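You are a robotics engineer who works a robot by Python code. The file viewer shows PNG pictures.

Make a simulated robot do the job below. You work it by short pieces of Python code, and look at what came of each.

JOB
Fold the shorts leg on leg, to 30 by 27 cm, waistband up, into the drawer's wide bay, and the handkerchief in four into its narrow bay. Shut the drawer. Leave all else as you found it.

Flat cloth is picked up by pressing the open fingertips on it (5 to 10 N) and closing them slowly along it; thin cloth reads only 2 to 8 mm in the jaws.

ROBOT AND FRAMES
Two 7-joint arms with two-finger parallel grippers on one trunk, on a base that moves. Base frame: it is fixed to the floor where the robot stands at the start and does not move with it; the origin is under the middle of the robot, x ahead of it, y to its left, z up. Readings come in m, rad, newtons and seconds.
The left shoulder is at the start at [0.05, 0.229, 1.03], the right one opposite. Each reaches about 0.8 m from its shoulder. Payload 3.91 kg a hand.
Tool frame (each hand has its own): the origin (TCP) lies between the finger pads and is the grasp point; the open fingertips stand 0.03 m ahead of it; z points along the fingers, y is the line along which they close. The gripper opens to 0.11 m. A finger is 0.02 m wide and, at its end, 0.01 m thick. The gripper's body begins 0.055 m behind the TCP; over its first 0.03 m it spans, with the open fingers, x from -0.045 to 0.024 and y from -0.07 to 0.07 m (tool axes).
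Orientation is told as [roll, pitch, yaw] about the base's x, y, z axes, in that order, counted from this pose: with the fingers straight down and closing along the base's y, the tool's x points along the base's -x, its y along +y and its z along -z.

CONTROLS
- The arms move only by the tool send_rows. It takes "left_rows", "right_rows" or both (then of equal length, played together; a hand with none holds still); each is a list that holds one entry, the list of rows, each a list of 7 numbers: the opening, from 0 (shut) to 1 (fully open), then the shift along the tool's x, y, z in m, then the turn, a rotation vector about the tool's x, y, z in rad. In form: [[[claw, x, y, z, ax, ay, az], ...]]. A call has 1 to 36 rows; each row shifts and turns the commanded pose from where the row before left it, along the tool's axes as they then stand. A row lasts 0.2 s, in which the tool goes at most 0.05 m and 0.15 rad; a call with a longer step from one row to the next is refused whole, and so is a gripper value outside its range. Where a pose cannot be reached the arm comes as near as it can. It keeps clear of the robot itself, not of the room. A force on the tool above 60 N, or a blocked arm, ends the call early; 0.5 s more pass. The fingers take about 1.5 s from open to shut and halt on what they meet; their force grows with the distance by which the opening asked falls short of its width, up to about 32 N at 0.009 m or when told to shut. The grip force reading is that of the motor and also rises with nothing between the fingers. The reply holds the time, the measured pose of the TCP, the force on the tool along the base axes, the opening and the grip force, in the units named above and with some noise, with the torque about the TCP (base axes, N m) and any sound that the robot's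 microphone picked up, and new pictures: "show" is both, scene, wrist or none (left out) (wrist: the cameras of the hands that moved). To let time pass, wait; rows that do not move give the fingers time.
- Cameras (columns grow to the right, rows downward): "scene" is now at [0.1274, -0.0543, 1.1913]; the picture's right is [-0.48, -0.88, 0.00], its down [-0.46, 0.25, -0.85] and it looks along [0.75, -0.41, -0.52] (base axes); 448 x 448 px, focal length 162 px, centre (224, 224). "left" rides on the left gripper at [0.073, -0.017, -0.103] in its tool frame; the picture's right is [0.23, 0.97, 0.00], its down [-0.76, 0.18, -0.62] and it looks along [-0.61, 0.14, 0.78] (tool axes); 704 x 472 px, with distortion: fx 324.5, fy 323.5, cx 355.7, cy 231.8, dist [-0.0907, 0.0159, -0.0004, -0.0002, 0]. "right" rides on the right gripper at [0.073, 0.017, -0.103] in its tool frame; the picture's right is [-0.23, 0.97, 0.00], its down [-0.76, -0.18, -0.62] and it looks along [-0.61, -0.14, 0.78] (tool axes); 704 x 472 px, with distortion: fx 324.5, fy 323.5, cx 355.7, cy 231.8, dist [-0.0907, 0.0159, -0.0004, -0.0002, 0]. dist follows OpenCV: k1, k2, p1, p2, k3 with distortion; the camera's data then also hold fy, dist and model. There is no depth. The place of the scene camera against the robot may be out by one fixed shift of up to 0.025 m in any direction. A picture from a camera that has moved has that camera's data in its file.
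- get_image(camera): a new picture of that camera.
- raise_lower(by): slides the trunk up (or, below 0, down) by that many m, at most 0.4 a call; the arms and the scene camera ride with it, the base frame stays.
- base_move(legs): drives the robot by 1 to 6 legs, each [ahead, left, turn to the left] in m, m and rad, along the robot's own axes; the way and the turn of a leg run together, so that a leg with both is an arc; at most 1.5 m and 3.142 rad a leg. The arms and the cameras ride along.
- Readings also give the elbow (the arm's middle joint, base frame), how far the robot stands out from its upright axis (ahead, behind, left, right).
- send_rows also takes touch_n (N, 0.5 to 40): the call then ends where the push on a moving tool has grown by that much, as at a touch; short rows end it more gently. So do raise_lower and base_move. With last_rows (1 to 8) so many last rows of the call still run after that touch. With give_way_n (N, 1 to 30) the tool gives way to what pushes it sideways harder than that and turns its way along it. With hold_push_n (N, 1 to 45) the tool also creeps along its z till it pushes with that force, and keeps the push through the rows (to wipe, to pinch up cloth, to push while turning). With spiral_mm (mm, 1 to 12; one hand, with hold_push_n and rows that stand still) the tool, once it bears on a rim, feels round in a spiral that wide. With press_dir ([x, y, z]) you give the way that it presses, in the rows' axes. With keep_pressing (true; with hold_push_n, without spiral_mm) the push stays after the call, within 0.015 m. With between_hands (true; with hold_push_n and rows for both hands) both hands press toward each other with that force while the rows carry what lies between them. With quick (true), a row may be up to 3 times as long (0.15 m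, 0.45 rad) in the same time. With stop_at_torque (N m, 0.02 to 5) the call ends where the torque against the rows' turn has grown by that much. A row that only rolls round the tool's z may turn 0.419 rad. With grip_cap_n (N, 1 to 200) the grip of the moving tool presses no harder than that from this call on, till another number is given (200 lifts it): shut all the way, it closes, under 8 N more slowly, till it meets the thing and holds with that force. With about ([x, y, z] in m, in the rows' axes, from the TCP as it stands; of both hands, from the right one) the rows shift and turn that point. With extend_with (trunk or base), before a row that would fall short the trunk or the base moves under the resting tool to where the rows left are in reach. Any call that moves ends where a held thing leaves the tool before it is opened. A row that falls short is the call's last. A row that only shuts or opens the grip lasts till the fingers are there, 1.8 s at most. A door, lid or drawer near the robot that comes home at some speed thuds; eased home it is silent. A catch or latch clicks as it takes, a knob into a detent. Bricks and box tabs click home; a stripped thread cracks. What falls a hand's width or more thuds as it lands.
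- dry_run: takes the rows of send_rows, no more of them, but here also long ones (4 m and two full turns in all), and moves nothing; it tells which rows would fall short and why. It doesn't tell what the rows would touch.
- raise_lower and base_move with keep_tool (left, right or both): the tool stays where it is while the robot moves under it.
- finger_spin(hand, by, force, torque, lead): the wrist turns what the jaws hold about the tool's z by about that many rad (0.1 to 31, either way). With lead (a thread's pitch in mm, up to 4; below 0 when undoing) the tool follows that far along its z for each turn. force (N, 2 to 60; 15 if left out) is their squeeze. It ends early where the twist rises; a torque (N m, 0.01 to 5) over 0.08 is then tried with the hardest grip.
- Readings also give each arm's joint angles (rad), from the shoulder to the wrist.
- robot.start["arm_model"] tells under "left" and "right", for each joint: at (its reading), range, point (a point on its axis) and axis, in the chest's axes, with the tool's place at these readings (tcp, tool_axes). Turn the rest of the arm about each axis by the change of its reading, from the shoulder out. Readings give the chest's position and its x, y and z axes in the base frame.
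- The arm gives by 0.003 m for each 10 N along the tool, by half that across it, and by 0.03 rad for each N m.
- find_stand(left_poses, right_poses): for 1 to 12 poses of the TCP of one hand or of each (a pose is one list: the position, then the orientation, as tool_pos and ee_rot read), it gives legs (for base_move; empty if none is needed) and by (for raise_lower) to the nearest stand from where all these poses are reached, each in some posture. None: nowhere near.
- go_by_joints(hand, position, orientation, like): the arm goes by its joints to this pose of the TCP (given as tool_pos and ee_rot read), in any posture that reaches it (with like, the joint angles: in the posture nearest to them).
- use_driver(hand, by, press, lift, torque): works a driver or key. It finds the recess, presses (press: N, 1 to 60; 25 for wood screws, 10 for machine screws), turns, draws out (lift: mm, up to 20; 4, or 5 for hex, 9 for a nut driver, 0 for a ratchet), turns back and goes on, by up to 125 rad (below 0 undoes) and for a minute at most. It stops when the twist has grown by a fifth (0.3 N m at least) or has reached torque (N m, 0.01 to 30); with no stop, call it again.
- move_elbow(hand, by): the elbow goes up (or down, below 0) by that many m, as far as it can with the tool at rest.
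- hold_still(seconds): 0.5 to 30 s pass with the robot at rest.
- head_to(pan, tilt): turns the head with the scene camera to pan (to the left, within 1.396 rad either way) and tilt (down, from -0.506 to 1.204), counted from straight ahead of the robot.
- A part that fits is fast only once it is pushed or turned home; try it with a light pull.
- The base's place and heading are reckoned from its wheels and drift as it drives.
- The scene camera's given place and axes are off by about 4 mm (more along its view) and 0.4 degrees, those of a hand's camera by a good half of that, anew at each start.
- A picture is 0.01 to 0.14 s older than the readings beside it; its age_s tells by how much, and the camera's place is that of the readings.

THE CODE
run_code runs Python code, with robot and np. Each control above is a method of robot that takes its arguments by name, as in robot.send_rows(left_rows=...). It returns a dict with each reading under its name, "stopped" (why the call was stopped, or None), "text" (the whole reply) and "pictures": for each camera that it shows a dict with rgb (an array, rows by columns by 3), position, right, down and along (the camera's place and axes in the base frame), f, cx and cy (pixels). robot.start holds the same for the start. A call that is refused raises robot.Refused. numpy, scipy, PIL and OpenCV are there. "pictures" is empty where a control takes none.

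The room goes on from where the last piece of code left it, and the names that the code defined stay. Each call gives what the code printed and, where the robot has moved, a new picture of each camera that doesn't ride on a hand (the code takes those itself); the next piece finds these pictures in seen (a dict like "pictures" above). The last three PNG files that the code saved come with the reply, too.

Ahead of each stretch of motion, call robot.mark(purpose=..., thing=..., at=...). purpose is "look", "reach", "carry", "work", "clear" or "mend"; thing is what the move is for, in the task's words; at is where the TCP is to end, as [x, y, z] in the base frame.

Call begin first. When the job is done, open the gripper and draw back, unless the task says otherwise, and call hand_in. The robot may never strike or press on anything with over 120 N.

Request:
begin()

```text
The code runs in /workdir/runs/start0.
t: 0.0
left_tool_pos: [0.4834, -0.0134, 0.9437]
left_ee_rot: [-0.002, -0.009, -0.002]
left_contact_force: [0.0, 0.0, 0.0]
left_torque: [0.0, 0.0, 0.0]
left_gripper_width: 0.11
left_finger_force: 0.1
left_joint angles: [1.703, 0.143, -1.421, 1.325, -1.491, 1.761, -1.944]
left_elbow: [0.357, 0.2538, 1.0738]
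right_tool_pos: [0.2979, -0.376, 0.8892]
right_ee_rot: [0.007, 0.005, 0.0]
right_contact_force: [0.0, 0.0, 0.0]
right_torque: [0.0, 0.0, 0.0]
right_gripper_width: 0.11
right_finger_force: 0.0
right_joint angles: [0.25, 1.96, -0.264, 2.271, 1.876, -1.337, 0.562]
right_elbow: [0.0409, -0.518, 1.144]
trunk travel left (down, up): [-0.25, 0.253]
robot x, y, heading: [0.002, 0.0019, 0.003]
stands out: [0.52, 0.3, 0.31, 0.59]
chest position: [-0.0002, 0.0001, 1.0296]
chest axes: [[1.0, 0.0, 0.0], [0.0, 1.0, 0.0], [0.0, 0.0, 1.0]]
head pan, tilt: [-0.504, 0.55]
at 0 s; pictures: scene
```

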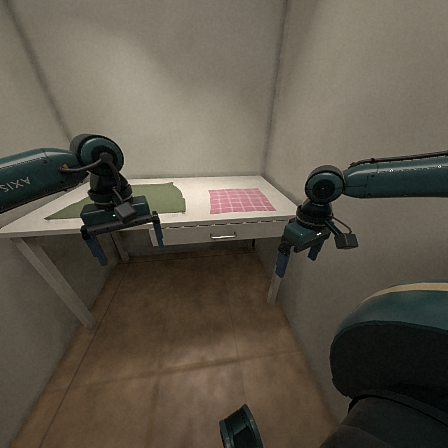

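```python
import numpy as np, cv2, json
from PIL import Image
s=robot.start
for k,v in s.items():
    if k not in('pictures','text'): print(k, v)
print({k:(v if k!='rgb' else v.shape) for k,v in s['pictures']['scene'].items()})
def save(p,name,scale=1,crop=None):
    im=p['rgb'] if isinstance(p,dict) else p
    if crop: im=im[crop[1]:crop[3],crop[0]:crop[2]]
    im=cv2.resize(np.ascontiguousarray(im),None,fx=scale,fy=scale,interpolation=cv2.INTER_CUBIC)
    Image.fromarray(im).save(name)
save(s['pictures']['scene'],'s0.png',3)
for c in ('left','right'):
    r=robot.get_image(camera=c)
    print(r.keys())
    p=r['pictures'][c]
    print({k:(v if k!='rgb' else v.shape) for k,v in p.items()})
    save(p,c+'0.png',1.5)
```

```text
stopped None
t 0.0
left_tool_pos [0.4834, -0.0134, 0.9437]
left_ee_rot [-0.002, -0.009, -0.002]
left_contact_force [0.0, 0.0, 0.0]
left_torque [0.0, 0.0, 0.0]
left_gripper_width 0.11
left_finger_force 0.1
left_joint angles [1.703, 0.143, -1.421, 1.325, -1.491, 1.761, -1.944]
left_elbow [0.357, 0.2538, 1.0738]
right_tool_pos [0.2979, -0.376, 0.8892]
right_ee_rot [0.007, 0.005, 0.0]
right_contact_force [0.0, 0.0, 0.0]
right_torque [0.0, 0.0, 0.0]
right_gripper_width 0.11
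right_finger_force 0.0
right_joint angles [0.25, 1.96, -0.264, 2.271, 1.876, -1.337, 0.562]
right_elbow [0.0409, -0.518, 1.144]
trunk travel left (down, up) [-0.25, 0.253]
robot x, y, heading [0.002, 0.0019, 0.003]
stands out [0.52, 0.3, 0.31, 0.59]
chest position [-0.0002, 0.0001, 1.0296]
chest axes [[1.0, 0.0, 0.0], [0.0, 1.0, 0.0], [0.0, 0.0, 1.0]]
head pan, tilt [-0.504, 0.55]
arm_model {'left': {'at': [1.70431, 0.14294, -1.4207, 1.32453, -1.49034, 1.76121, -1.94482], 'range': [[-1.15192, 2.96706], [-0.40143, 2.56563], [-2.56563, 2.56563], [0.03491, 2.51327], [-2.86234, 2.86234], [-2.00713, 2.00713], [-3.00197, 3.00197]], 'point': [[0.05, 0.1646, 0.0], [0.05, 0.229, 0.0], [0.1412, 0.2423, 0.0122], [0.3565, 0.2536, 0.0442], [0.4091, 0.1734, 0.0645], [0.4815, -0.0132, 0.1041], [0.4821, -0.0133, 0.0491]], 'axis': [[0.0, -1.0, 0.0], [-0.133, 0.0, 0.9911], [-0.981, -0.1425, -0.1317], [0.1527, -0.148, -0.9771], [-0.3553, 0.9144, -0.194], [0.9315, 0.3637, 0.0083], [-0.0095, 0.0016, 1.0]], 'slides': [False, False, False, False, False, False, False], 'tcp': [0.4834, -0.0135, -0.0859], 'tool_axes': [[-1.0, 0.0017, -0.0095], [0.0017, 1.0, -0.0016], [0.0095, -0.0016, -1.0]]}, 'right': {'at': [0.24976, 1.95983, -0.2632, 2.2705, 1.87623, -1.33727, 0.56252], 'range': [[-1.15192, 2.96706], [-0.40143, 2.56563], [-2.56563, 2.56563], [0.03491, 2.51327], [-2.86234, 2.86234], [-2.00713, 2.00713], [-3.00197, 3.00197]], 'point': [[0.05, -0.1646, 0.0], [0.05, -0.229, 0.0], [0.0413, -0.3151, 0.0342], [0.0408, -0.5178, 0.114], [0.1311, -0.4833, 0.0974], [0.2987, -0.3771, 0.05], [0.2984, -0.3768, -0.005]], 'axis': [[0.0, -1.0, 0.0], [-0.969, 0.0, -0.2472], [-0.0938, -0.9253, 0.3675], [0.0312, 0.3662, 0.93], [0.8217, 0.5204, -0.2325], [0.5334, -0.8458, -0.0081], [-0.0052, 0.0063, -1.0]], 'slides':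 [False, False, False, False, False, False, False], 'tcp': [0.2977, -0.3759, -0.14], 'tool_axes': [[-1.0, -0.0002, 0.0052], [-0.0002, 1.0, 0.0063], [-0.0052, 0.0063, -1.0]]}}
{'position': array([ 0.1274, -0.0543,  1.1913]), 'right': array([-0.4836, -0.8753,  0.    ]), 'down': array([-0.4575,  0.2528, -0.8525]), 'along': array([ 0.7462, -0.4122, -0.5227]), 'f': 162.2, 'cx': 224.0, 'cy': 224.0, 'age_s': 0.053, 'rgb': (448, 448, 3)}
dict_keys(['stopped', 'text', 'taken', 'pictures'])
{'position': array([ 0.409 , -0.0304,  1.0458]), 'right': array([-0.2263,  0.974 , -0.0043]), 'down': array([0.7553, 0.1783, 0.6306]), 'along': array([ 0.615 ,  0.1395, -0.7761]), 'f': 324.5, 'cx': 355.7, 'cy': 231.8, 'fy': 323.5, 'dist': array([-0.0907,  0.0159, -0.0004, -0.0002,  0.    ]), 'model': 'radial', 'age_s': 0.048, 'rgb': (472, 704, 3)}
dict_keys(['stopped', 'text', 'taken', 'pictures'])
{'position': array([ 0.2247, -0.3598,  0.9927]), 'right': array([0.2261, 0.9741, 0.0045]), 'down': array([ 0.7648, -0.1803,  0.6186]), 'along': array([ 0.6033, -0.1364, -0.7857]), 'f': 324.5, 'cx': 355.7, 'cy': 231.8, 'fy': 323.5, 'dist': array([-0.0907,  0.0159, -0.0004, -0.0002,  0.    ]), 'model': 'radial', 'age_s': 0.055, 'rgb': (472, 704, 3)}
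at 0 s; pictures: s0.png, left0.png, right0.png
```

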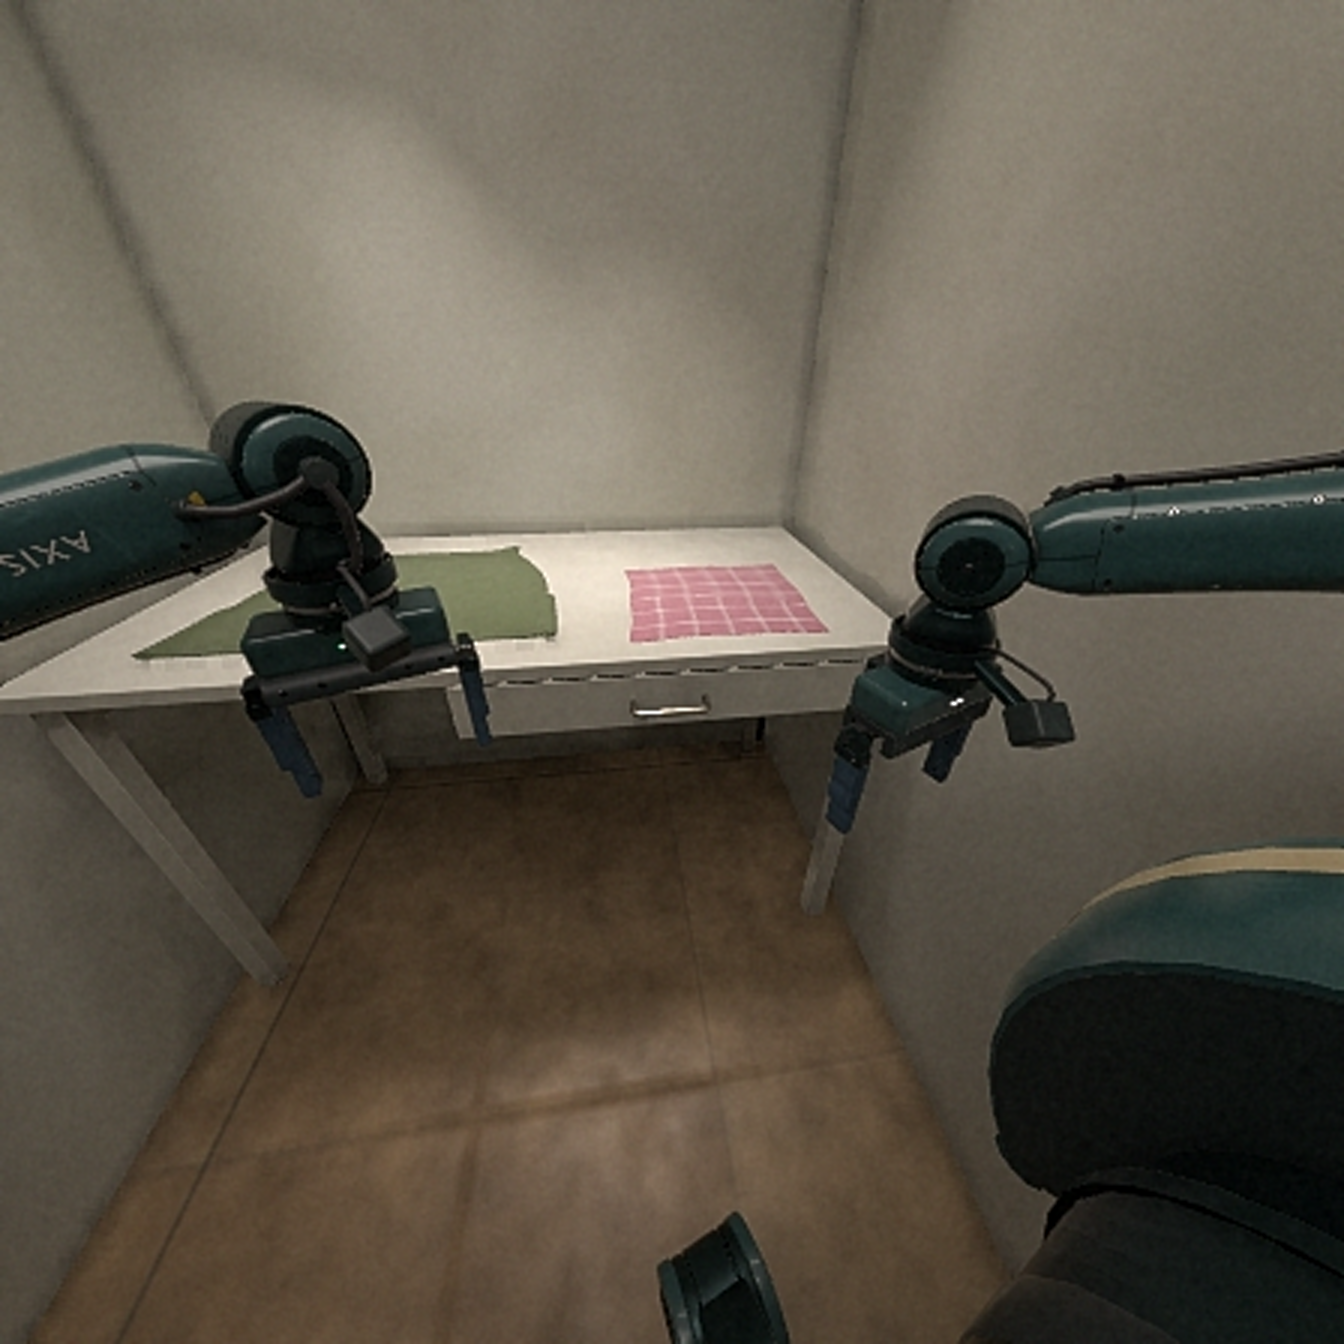

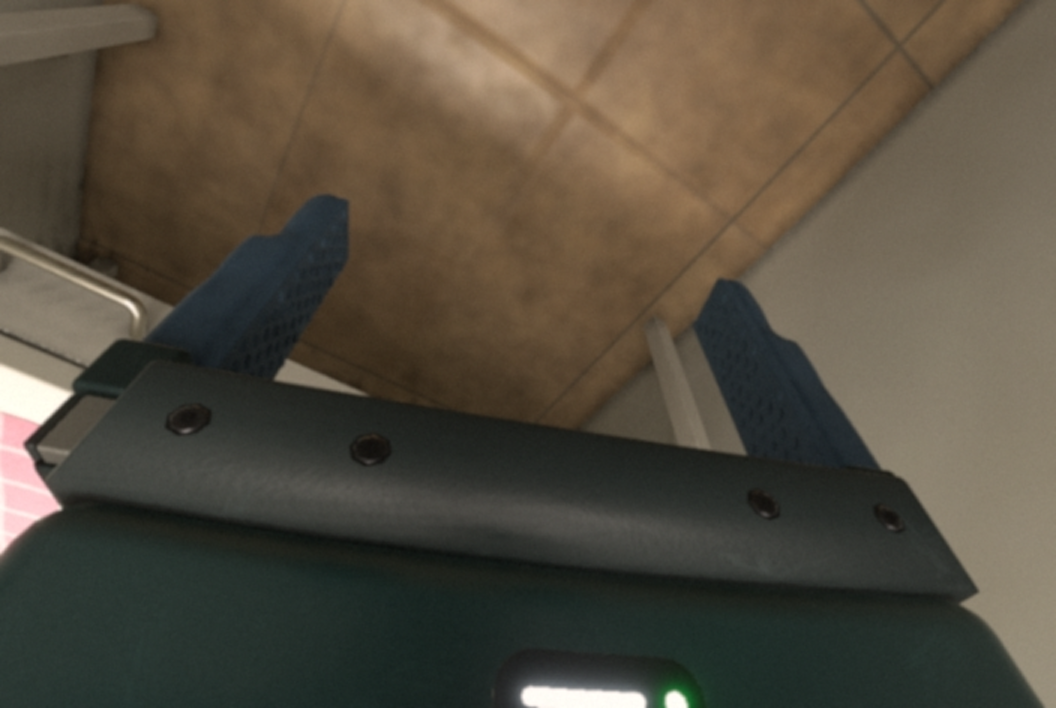

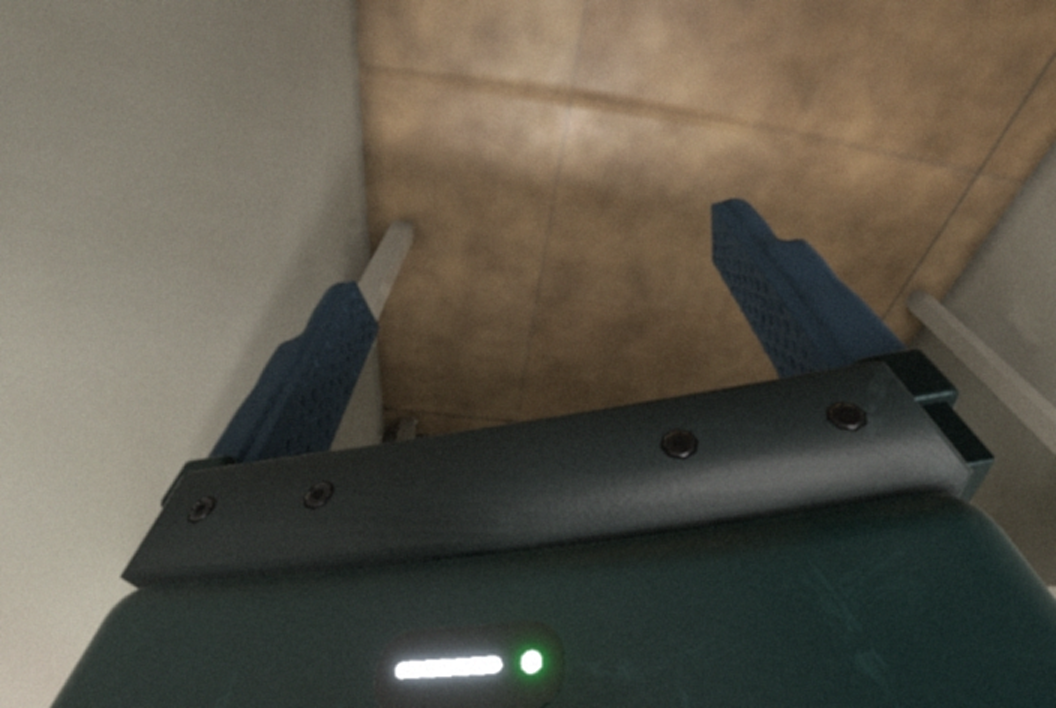

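```python
from scipy.spatial.transform import Rotation as Rot
def ray(p,u,v):
    if 'dist' in p:
        K=np.array([[p['f'],0,p['cx']],[0,p['fy'],p['cy']],[0,0,1]])
        x,y=cv2.undistortPoints(np.array([[[u,v]]],float),K,np.array(p['dist']))[0,0]
    else:
        x,y=(u-p['cx'])/p['f'],(v-p['cy'])/p['f']
    d=np.array(p['along'])+x*np.array(p['right'])+y*np.array(p['down'])
    return np.array(p['position']),d/np.linalg.norm(d)
def onz(p,u,v,z):
    o,d=ray(p,u,v); return o+d*(z-o[2])/d[2]
def proj(p,P):
    P=np.atleast_2d(P)-p['position']
    c=np.stack([P@p['right'],P@p['down'],P@p['along']],1)
    if 'dist' in p:
        K=np.array([[p['f'],0,p['cx']],[0,p['fy'],p['cy']],[0,0,1]])
        return cv2.projectPoints(c,np.zeros(3),np.zeros(3),K,np.array(p['dist']))[0][:,0]
    return np.stack([p['cx']+p['f']*c[:,0]/c[:,2],p['cy']+p['f']*c[:,1]/c[:,2]],1)
def tri(*rays):
    A=np.zeros((3,3));b=np.zeros(3)
    for o,d in rays:
        M=np.eye(3)-np.outer(d,d);A+=M;b+=M@o
    X=np.linalg.solve(A,b)
    return X,[float(np.linalg.norm(np.cross(X-o,d))) for o,d in rays]
np.set_printoptions(precision=4,suppress=True,linewidth=150)
S0=s['pictures']['scene']
L0=robot.get_image(camera='left')['pictures']['left'];R0=robot.get_image(camera='right')['pictures']['right']
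print('feet',onz(S0,268/3,985/3,0),onz(S0,812/3,913/3,0),onz(S0,376/3,783/3,0),onz(S0,750/3,750/3,0))
print('L feet',onz(L0,657/1.5,318/1.5,0),onz(L0,155/1.5,20/1.5,0))
print('R feet',onz(R0,915/1.5,298/1.5,0),onz(R0,403/1.5,225/1.5,0))
print('handle',tri(ray(S0,634/3,712/3),ray(L0,138/1.5,305/1.5)))
for z in(.7,.75,.8):
    print(z,[onz(S0,u/3,v/3,z)[:2] for u,v in [(0,700),(885,646),(783,528),(400,537)]])
    print('   hk',[onz(S0,u/3,v/3,z)[:2] for u,v in [(631,642),(829,631),(776,565),(626,570)]])
save(S0,'a.png',6,(0,160,224,260)); save(S0,'b.png',6,(130,160,330,260))
```

```text
feet [1.0766 0.4764 0.    ] [ 0.6071 -0.7336  0.    ] [1.6822 0.2412 0.    ] [ 1.2031 -0.9793  0.    ]
L feet [1.0636 0.4529 0.    ] [ 0.6188 -0.7254  0.    ]
R feet [ 1.053   0.4493 -0.    ] [ 0.5883 -0.7323  0.    ]
handle (array([ 0.6773, -0.291 ,  0.7498]), [0.0043055743295019044, 0.0043055743295015506])
0.7 [array([1.3199, 0.6427]), array([ 0.7029, -0.8871]), array([ 1.5287, -1.3019]), array([ 2.0904, -0.0424])]
   hk [array([ 0.9792, -0.4243]), array([ 0.8125, -0.8344]), array([ 1.2169, -1.014 ]), array([ 1.3954, -0.6005])]
0.75 [array([1.1985, 0.5718]), array([ 0.6444, -0.8024]), array([ 1.386 , -1.1749]), array([ 1.8906, -0.0436])]
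   hk [array([ 0.8925, -0.3866]), array([ 0.7428, -0.755 ]), array([ 1.106 , -0.9163]), array([ 1.2663, -0.5449])]
0.8 [array([1.0771, 0.5008]), array([ 0.5858, -0.7176]), array([ 1.2434, -1.0479]), array([ 1.6908, -0.0448])]
   hk [array([ 0.8059, -0.349 ]), array([ 0.673 , -0.6756]), array([ 0.9952, -0.8187]), array([ 1.1373, -0.4893])]
at 0 s; pictures: a.png, b.png
```

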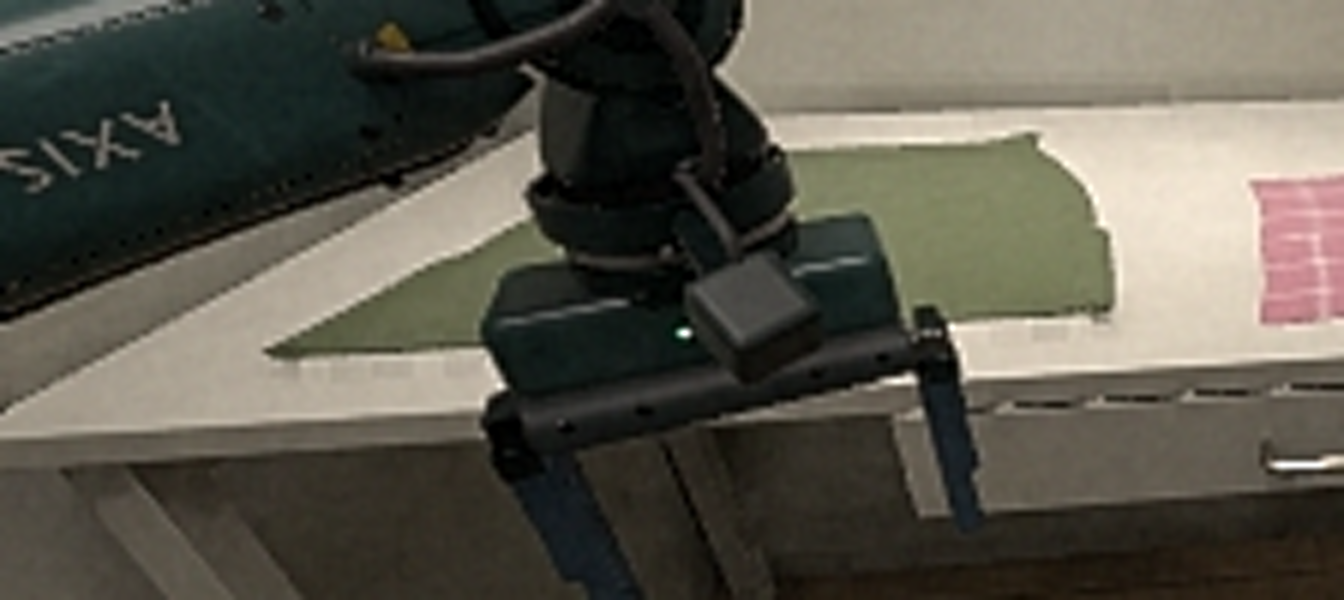

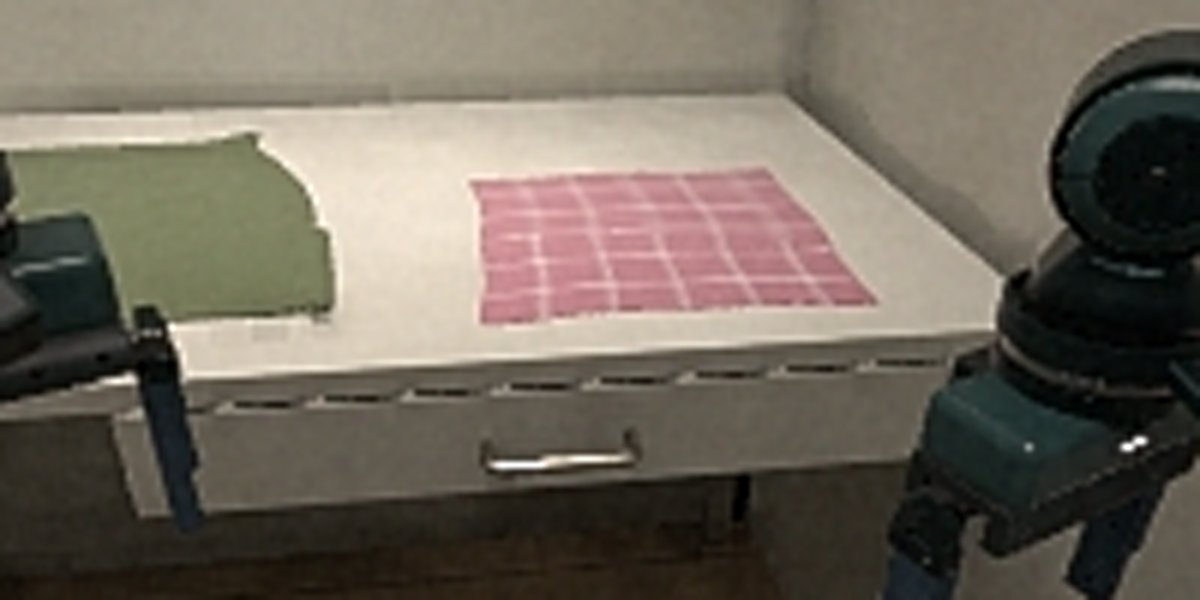

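```python
TH=-0.383
def T2B(u,v,z=0,th=None):
    th=TH if th is None else th
    return np.array([u*np.cos(th)-v*np.sin(th),u*np.sin(th)+v*np.cos(th),z])
def B2T(P):
    P=np.asarray(P);c,s_=np.cos(TH),np.sin(TH)
    return np.stack([P[...,0]*c+P[...,1]*s_,-P[...,0]*s_+P[...,1]*c,P[...,2]],-1)
def top(p,z,u0,u1,v0,v1,res=0.001,grid=0.05,name=None,pts=None):
    us=np.arange(u1,u0,-res);vs=np.arange(v1,v0,-res)
    V,U=np.meshgrid(vs,us)
    P=np.stack([U*np.cos(TH)-V*np.sin(TH),U*np.sin(TH)+V*np.cos(TH),np.full_like(U,z)],-1).reshape(-1,3)
    Q=P-p['position'];c=np.stack([Q@p['right'],Q@p['down'],Q@p['along']],1)
    x=c[:,0]/c[:,2];y=c[:,1]/c[:,2];bad=c[:,2]<0.01
    if 'dist' in p:
        k1,k2,p1,p2,k3=p['dist'];r2=x*x+y*y;bad|=r2>3
        f=1+k1*r2+k2*r2*r2
        x,y=x*f+2*p1*x*y+p2*(r2+2*x*x),y*f+p1*(r2+2*y*y)+2*p2*x*y
    mx=p['cx']+p['f']*x;my=p['cy']+p.get('fy',p['f'])*y
    mx[bad]=-10
    im=cv2.remap(p['rgb'],mx.reshape(U.shape).astype('f4'),my.reshape(U.shape).astype('f4'),cv2.INTER_CUBIC)
    raw=im.copy()
    if grid:
        ov=im.copy()
        for g in np.arange(np.ceil(u0/grid)*grid,u1,grid):
            r=int(round((u1-g)/res));cv2.line(ov,(0,r),(im.shape[1],r),(0,255,255),1)
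        for g in np.arange(np.ceil(v0/grid)*grid,v1,grid):
            r=int(round((v1-g)/res));cv2.line(ov,(r,0),(r,im.shape[0]),(0,255,255),1)
        im=cv2.addWeighted(im,.8,ov,.2,0)
        for g in np.arange(np.ceil(u0/grid)*grid,u1,grid):
            cv2.putText(im,'%.2f'%g,(2,int((u1-g)/res)-2),0,.4,(255,255,0),1)
        for g in np.arange(np.ceil(v0/grid)*grid,v1,grid):
            cv2.putText(im,'%.2f'%g,(int((v1-g)/res)+2,12),0,.4,(255,255,0),1)
    if pts is not None:
        for q in pts: cv2.circle(im,(int((v1-q[1])/res),int((u1-q[0])/res)),4,(255,0,0),1)
    if name: Image.fromarray(im).save(name)
    return raw
top(S0,0.81,0.7,1.65,-0.6,0.95,res=0.00125,grid=0.1,name='t.png')
top(S0,0.0,-0.1,1.8,-0.9,1.2,res=0.002,grid=0.1,name='f.png')
print(B2T(np.array(s['right_elbow'])))
```

```text
[ 0.2315 -0.4652  1.144 ]
at 0 s; pictures: t.png, f.png
```

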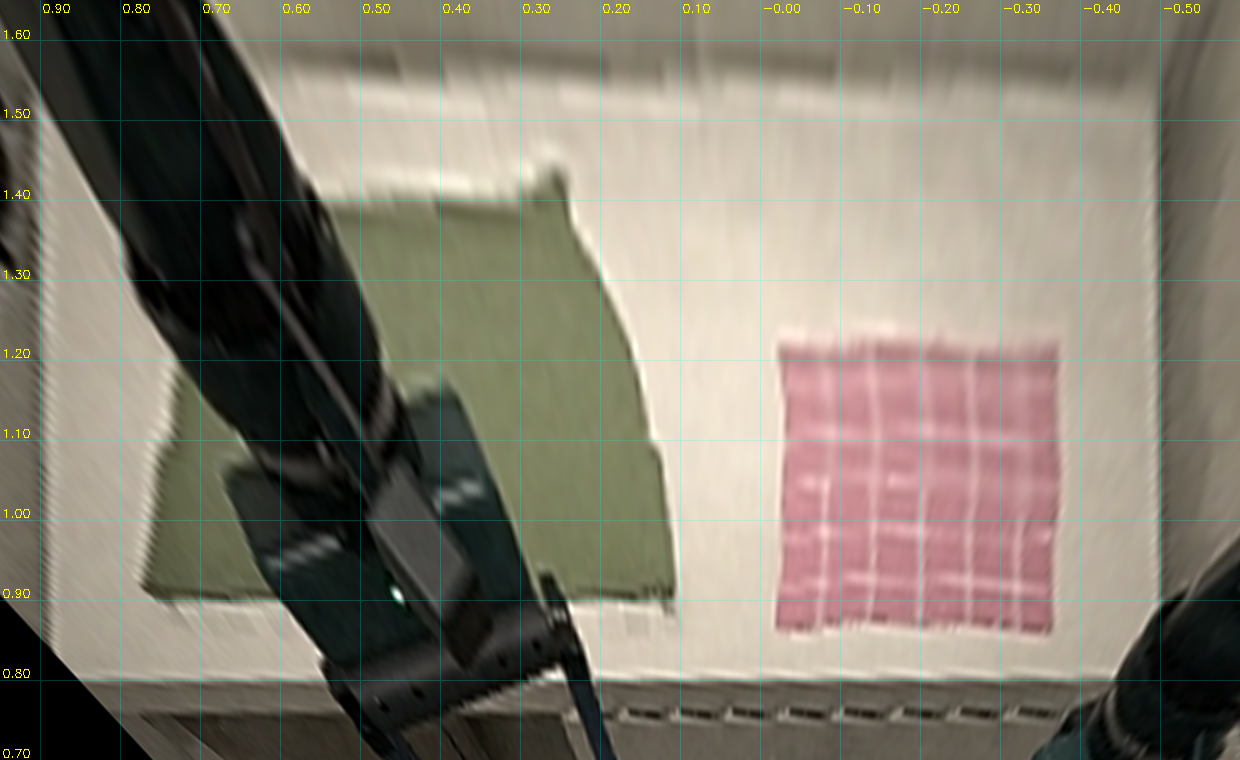

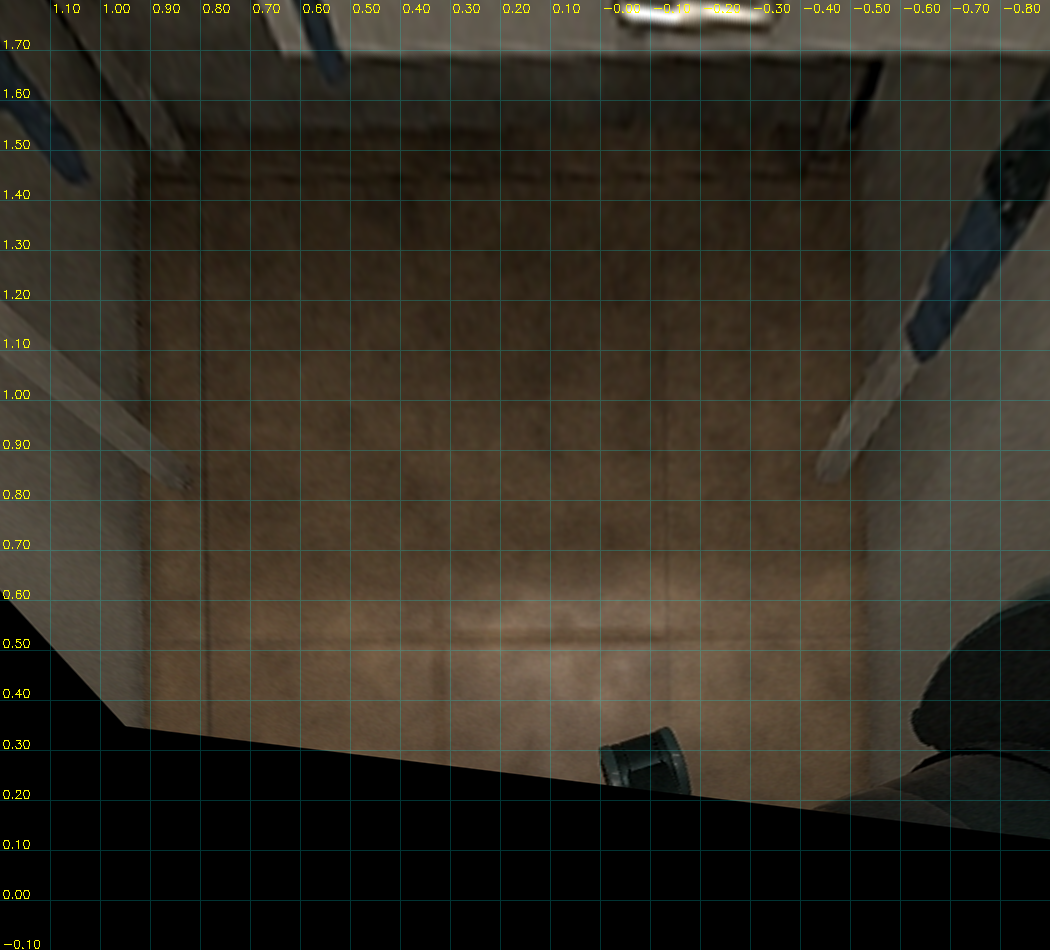

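```python
robot.mark(purpose="look",thing="table with shorts",at=list(s['left_tool_pos']))
r=robot.head_to(pan=0.0,tilt=0.95)
S1=r['pictures']['scene'];print(r['text'])
save(S1,'a.png',2.5)
print({k:v for k,v in S1.items() if k!='rgb'})
```

```text
t: 1.3
left_tool_pos: [0.4834, -0.0134, 0.9437]
left_ee_rot: [-0.002, -0.009, -0.002]
left_contact_force: [0.0, -0.1, 0.0]
left_torque: [0.01, 0.0, 0.0]
left_gripper_width: 0.11
left_finger_force: 0.1
left_joint angles: [1.703, 0.143, -1.421, 1.325, -1.491, 1.761, -1.944]
left_elbow: [0.357, 0.2538, 1.0738]
right_tool_pos: [0.2979, -0.376, 0.8892]
right_ee_rot: [0.007, 0.005, 0.0]
right_contact_force: [0.0, -0.1, 0.0]
right_torque: [0.01, 0.0, 0.0]
right_gripper_width: 0.11
right_finger_force: 0.0
right_joint angles: [0.25, 1.96, -0.264, 2.271, 1.876, -1.337, 0.562]
right_elbow: [0.0409, -0.518, 1.144]
trunk travel left (down, up): [-0.25, 0.253]
robot x, y, heading: [0.002, 0.0019, 0.003]
stands out: [0.52, 0.3, 0.31, 0.59]
chest position: [-0.0002, 0.0001, 1.0296]
chest axes: [[1.0, 0.0, 0.0], [0.0, 1.0, 0.0], [0.0, 0.0, 1.0]]
head pan, tilt: [-0.002, 0.948]
{'position': array([ 0.1174, -0.0002,  1.151 ]), 'right': array([-0.0013, -1.    ,  0.    ]), 'down': array([-0.812 ,  0.0011, -0.5836]), 'along': array([ 0.5836, -0.0008, -0.812 ]), 'f': 162.2, 'cx': 224.0, 'cy': 224.0, 'age_s': 0.029}
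at 1 s; pictures: scene, a.png
```

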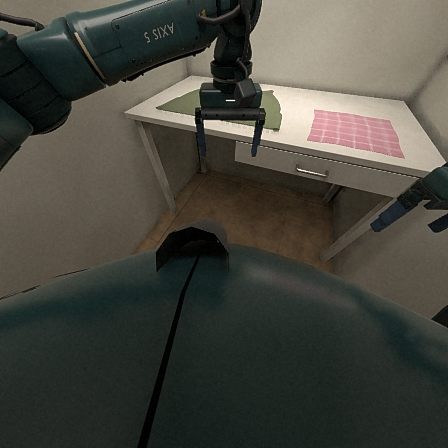

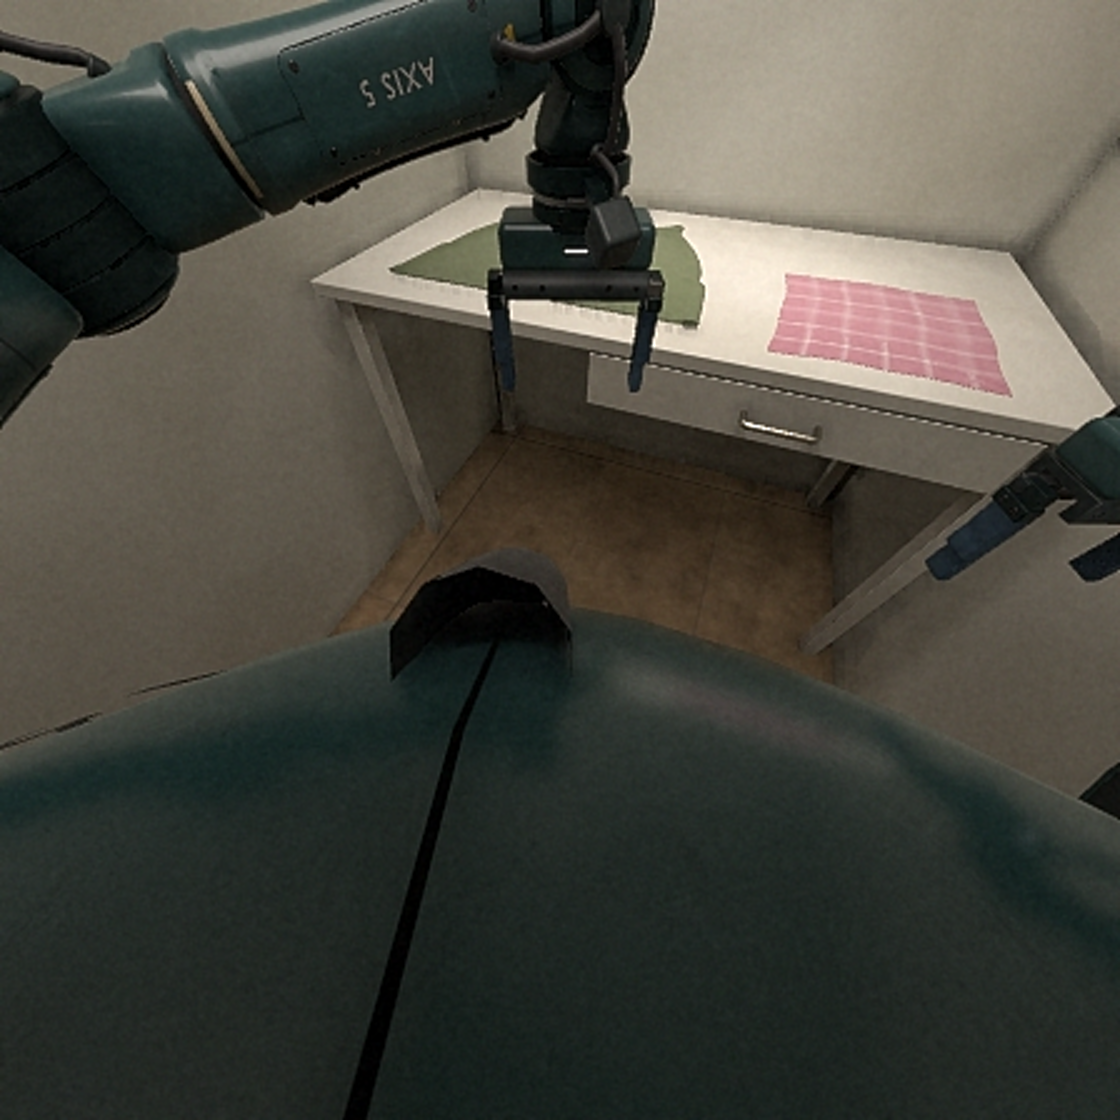

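```python
from scipy.optimize import least_squares
AM=s['arm_model']
def fk(h,q):
    m=AM[h];R=np.eye(3);t=np.zeros(3);pts=[]
    for i in range(7):
        p=np.array(m['point'][i]);a=np.array(m['axis'][i]);a=a/np.linalg.norm(a)
        pts.append(R@p+t)
        Ri=Rot.from_rotvec(a*(q[i]-m['at'][i])).as_matrix()
        t=t+R@(p-Ri@p);R=R@Ri
    return R@np.array(m['tcp'])+t,R@np.array(m['tool_axes']).T,pts
R0m=np.diag([-1.,1,-1])
def rpy2R(e): return Rot.from_euler('xyz',e).as_matrix()@R0m
def R2rpy(R): return Rot.from_matrix(R@R0m.T).as_euler('xyz')
for h in('left','right'):
    p,R,pts=fk(h,s[h+'_joint angles']);print(p,R2rpy(R),s[h+'_ee_rot']);print(np.linalg.norm(np.diff(np.array(pts),axis=0),axis=1),np.linalg.norm(pts[3]-pts[1]),np.linalg.norm(pts[5]-pts[3]))
for z in (0.80,0.82,0.84):
    print(z,B2T(np.array([onz(S1,u/2.5,v/2.5,z) for u,v in[(311,281),(478,189),(1010,252),(768,351),(1012,396),(975,300),(786,274),(389,270),(699,324)]]))[:,:2].round(3).tolist())
print(tri(ray(S1,768/2.5,351/2.5),ray(S0,631/3,642/3)))
print(robot.find_stand(left_poses=[list(T2B(1.36,0.62,0.85))+[0,0,TH],list(T2B(1.36,0.26,0.85))+[0,0,TH]],right_poses=[list(T2B(0.93,0.15,0.85))+[0,0,TH],list(T2B(0.93,0.7,0.85))+[0,0,TH]])['text'])
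print(robot.find_stand(left_poses=[list(T2B(1.36,0.45,0.85))+[0,0,TH]])['text'])
print(robot.find_stand(left_poses=[list(T2B(1.25,0.45,0.85))+[0,0,TH]])['text'])
```

```text
[ 0.4833 -0.0135 -0.0866] [-0.0012 -0.0089 -0.0011] [-0.002, -0.009, -0.002]
[0.0644 0.093  0.218  0.098  0.204  0.055 ] 0.3106461820435556 0.30065802717429546
[ 0.2975 -0.3759 -0.1402] [0.0062 0.0055 0.0009] [0.007, 0.005, 0.0]
[0.0644 0.0931 0.2178 0.0981 0.204  0.055 ] 0.31062208527019264 0.30067407540470026
0.8 [[0.82, 0.895], [1.568, 0.904], [1.563, -0.511], [0.879, -0.027], [0.878, -0.38], [1.236, -0.388], [1.232, -0.032], [0.93, 0.777], [0.932, 0.1]]
0.82 [[0.779, 0.846], [1.485, 0.855], [1.48, -0.48], [0.835, -0.023], [0.834, -0.356], [1.172, -0.363], [1.168, -0.028], [0.884, 0.736], [0.885, 0.096]]
0.84 [[0.739, 0.798], [1.402, 0.806], [1.397, -0.448], [0.791, -0.019], [0.79, -0.331], [1.108, -0.339], [1.104, -0.024], [0.837, 0.694], [0.838, 0.093]]
(array([ 0.7731, -0.3358,  0.8176]), [0.0013847955822129234, 0.0013847955822125597])
legs: None
by: None
legs: [[0.675, 0.15, 0.0], [0.0, 0.0, -1.571]]
by: 0.0
legs: [[0.675, 0.15, 0.0], [0.0, 0.0, -1.047]]
by: 0.0
at 1 s; pictures: scene
```

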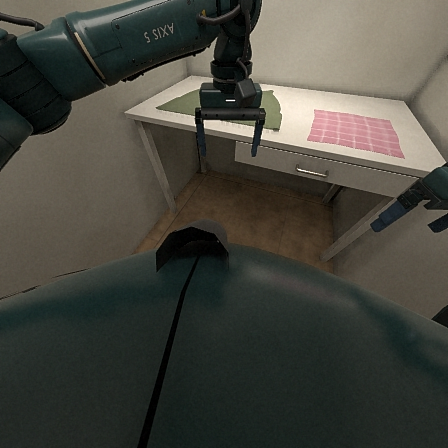

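```python
def Rt(yaw=0,pitch=0,roll=0):
    # table-frame orientation: roll about u, pitch>0 = fingers point away from robot, yaw about z applied first
    return Rot.from_euler('z',TH).as_matrix()@Rot.from_euler('x',roll).as_matrix()@Rot.from_euler('y',-pitch).as_matrix()@Rot.from_euler('z',yaw).as_matrix()@R0m
def pose(u,v,z,**k): return list(T2B(u,v,z))+list(R2rpy(Rt(**k)))
def fs(L=None,R=None):
    kw={}
    if L: kw['left_poses']=L
    if R: kw['right_poses']=R
    r=robot.find_stand(**kw)
    if r['legs'] is None: return None
    x=y=th=0
    for a,l,t in r['legs']:
        x+=a*np.cos(th)-l*np.sin(th);y+=a*np.sin(th)+l*np.cos(th);th+=t
    return B2T(np.array([x,y,0]))[:2].round(3),round(np.degrees(th-TH),1),r['by']
for u in (1.1,1.15,1.2,1.24,1.28,1.32):
    print(u,fs([pose(u,0.65,0.85)],[pose(u,0.2,0.85)]),fs([pose(u,0.72,0.85)],[pose(u,0.28,0.85)]))
for pt in (0,0.3,0.5,0.7):
    print(pt,fs([pose(1.34,0.62,0.85,pitch=pt),pose(1.34,0.26,0.85,pitch=pt)],[pose(0.93,0.72,0.85),pose(0.93,0.16,0.85)]),
      fs([pose(0.93,0.72,0.85),pose(0.93,0.16,0.85)],[pose(1.34,0.62,0.85,pitch=pt),pose(1.34,0.26,0.85,pitch=pt)]))
```

```text
1.1 (array([0.626, 0.252]), np.float64(6.9), -0.1) (array([0.612, 0.489]), np.float64(6.9), 0.0)
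1.15 (array([0.612, 0.489]), np.float64(6.9), 0.0) (array([0.612, 0.489]), np.float64(6.9), 0.0)
1.2 (array([0.612, 0.489]), np.float64(6.9), 0.0) (array([0.612, 0.489]), np.float64(6.9), 0.0)
1.24 None None
1.28 None None
1.32 None None
0 None None
0.3 None None
0.5 None None
0.7 None None
at 1 s; pictures: scene
```

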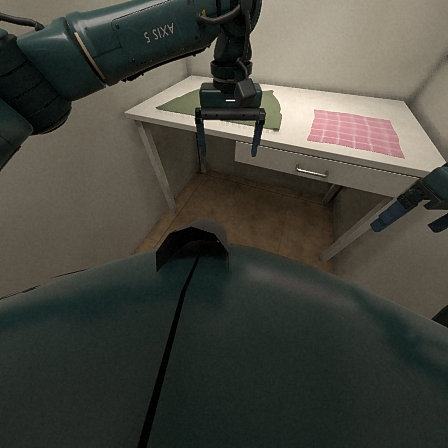

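```python
def fkf(h,q):
    m=AMN[h];R=np.eye(3);t=np.zeros(3);P=np.zeros((7,3));A=np.zeros((7,3))
    for i in range(7):
        p=m['p'][i];P[i]=R@p+t;A[i]=R@m['a'][i]
        d=q[i]-m['at'][i];K=m['K'][i]
        Ri=np.eye(3)+np.sin(d)*K+(1-np.cos(d))*m['K2'][i]
        t=t+R@(p-Ri@p);R=R@Ri
    return R@m['tcp']+t,R@m['R'],P,A
AMN={}
for h in AM:
    a=np.array(AM[h]['axis']);a/=np.linalg.norm(a,axis=1)[:,None]
    K=np.array([[[0,-x[2],x[1]],[x[2],0,-x[0]],[-x[1],x[0],0]] for x in a])
    U,_,Vt=np.linalg.svd(np.array(AM[h]['tool_axes']).T)
    AMN[h]=dict(p=np.array(AM[h]['point']),a=a,K=K,K2=K@K,at=np.array(AM[h]['at']),tcp=np.array(AM[h]['tcp']),R=U@Vt,rg=np.array(AM[h]['range']))
def ik(h,p,R,q0,it=60):
    q=np.array(q0,float);rg=AMN[h]['rg']
    for k in range(it):
        x,Rx,P,A=fkf(h,q)
        e=np.r_[p-x,0.2*cv2.Rodrigues(R@Rx.T)[0][:,0]]
        if np.linalg.norm(e)<3e-4:break
        J=np.vstack([np.cross(A,x-P).T,0.2*A.T])
        for _ in range(2):
            dq=J.T@np.linalg.solve(J@J.T+3e-4*np.eye(6),e)
            hit=((q<=rg[:,0]+.031)&(dq<0))|((q>=rg[:,1]-.031)&(dq>0))
            if not hit.any():break
            J[:,hit]=0
        dq*=min(1,0.3/ (np.abs(dq).max()+1e-9))
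        q=np.clip(q+dq,rg[:,0]+.03,rg[:,1]-.03)
    return q,np.linalg.norm(e)
def wdist(h,stand,P,Rw):
    # shoulder-to-wrist distance; stand=(u,v,heading rel. table,chest z)
    u,v,hd,cz=stand;Rb=Rot.from_euler('z',hd+TH).as_matrix();o=T2B(u,v,cz)
    p=Rb.T@(P-o);R=Rb.T@Rw
    w=p-R[:,2]*0.19
    return np.linalg.norm(w-np.array([0.05,0.229 if h=='left' else -0.229,0])),w
for pt in (0,0.25,0.45):
  best=[]
  for hd in np.radians(np.arange(0,91,5)):
    for v in np.arange(0.1,0.62,0.02):
        st=(0.61,v,hd,1.06)
        d=[wdist('right',st,T2B(1.34,vv,0.85),Rt(pitch=pt))[0] for vv in(0.60,0.28)]+[wdist('left',st,T2B(0.93,vv,0.85),Rt())[0] for vv in(0.72,0.16)]
        best.append((max(d),round(np.degrees(hd)),round(v,2),np.round(d,3)))
  best.sort(key=lambda x:x[0]);print(pt,best[:3])
```

```text
0 [(np.float64(0.5917905237087199), 70, np.float64(0.32), array([0.587, 0.498, 0.587, 0.592])), (np.float64(0.5982470123394146), 70, np.float64(0.3), array([0.598, 0.498, 0.596, 0.582])), (np.float64(0.6004996873912193), 65, np.float64(0.34), array([0.591, 0.502, 0.56 , 0.6  ]))]
0.25 [(np.float64(0.5800278242064908), 65, np.float64(0.3), array([0.575, 0.456, 0.578, 0.58 ])), (np.float64(0.5871644485484441), 60, np.float64(0.32), array([0.579, 0.461, 0.55 , 0.587])), (np.float64(0.5878793329900199), 65, np.float64(0.28), array([0.587, 0.458, 0.588, 0.571]))]
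0.45 [(np.float64(0.5765848062788591), 60, np.float64(0.3), array([0.565, 0.429, 0.559, 0.577])), (np.float64(0.578236955448689), 60, np.float64(0.28), array([0.578, 0.432, 0.569, 0.567])), (np.float64(0.5800278242064908), 65, np.float64(0.3), array([0.548, 0.422, 0.578, 0.58 ]))]
at 1 s; pictures: none, as the robot has not moved
```

```python
tgt=T2B(0.50,0.35)
robot.mark(purpose="reach",thing="shorts",at=[0.4834+tgt[0],-0.0134+tgt[1],1.14])
r=robot.head_to(pan=-0.25,tilt=0.55)
r=robot.raise_lower(by=0.2)
S2=robot.get_image(camera='scene')['pictures']['scene']
r=robot.base_move(legs=[[tgt[0],tgt[1],0]])
print(r['text'])
S3=r['pictures']['scene'];st=r
L3=robot.get_image(camera='left')['pictures']['left'];R3=robot.get_image(camera='right')['pictures']['right']
save(S3,'a.png',3);save(L3,'l.png',1.5);save(R3,'r.png',1.5)
```

```text
t: 9.1
left_tool_pos: [1.0667, 0.1234, 1.144]
left_ee_rot: [-0.002, -0.01, -0.004]
left_contact_force: [0.0, 0.1, 0.2]
left_torque: [-0.01, 0.0, 0.0]
left_gripper_width: 0.11
left_finger_force: 0.1
left_joint angles: [1.703, 0.143, -1.421, 1.326, -1.491, 1.761, -1.944]
left_elbow: [0.9409, 0.391, 1.2741]
right_tool_pos: [0.8806, -0.2386, 1.0898]
right_ee_rot: [0.007, 0.005, -0.002]
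right_contact_force: [-0.1, -0.1, -0.2]
right_torque: [0.02, -0.02, 0.0]
right_gripper_width: 0.11
right_finger_force: 0.0
right_joint angles: [0.251, 1.958, -0.265, 2.271, 1.874, -1.337, 0.562]
right_elbow: [0.624, -0.38, 1.3439]
trunk travel left (down, up): [-0.45, 0.053]
robot x, y, heading: [0.5867, 0.139, 0.0]
stands out: [0.52, 0.3, 0.31, 0.59]
chest position: [0.5833, 0.1382, 1.2303]
chest axes: [[1.0, -0.002, 0.0008], [0.002, 1.0, -0.0001], [-0.0008, 0.0001, 1.0]]
head pan, tilt: [-0.25, 0.55]
at 9 s; pictures: scene, a.png, l.png, r.png
```

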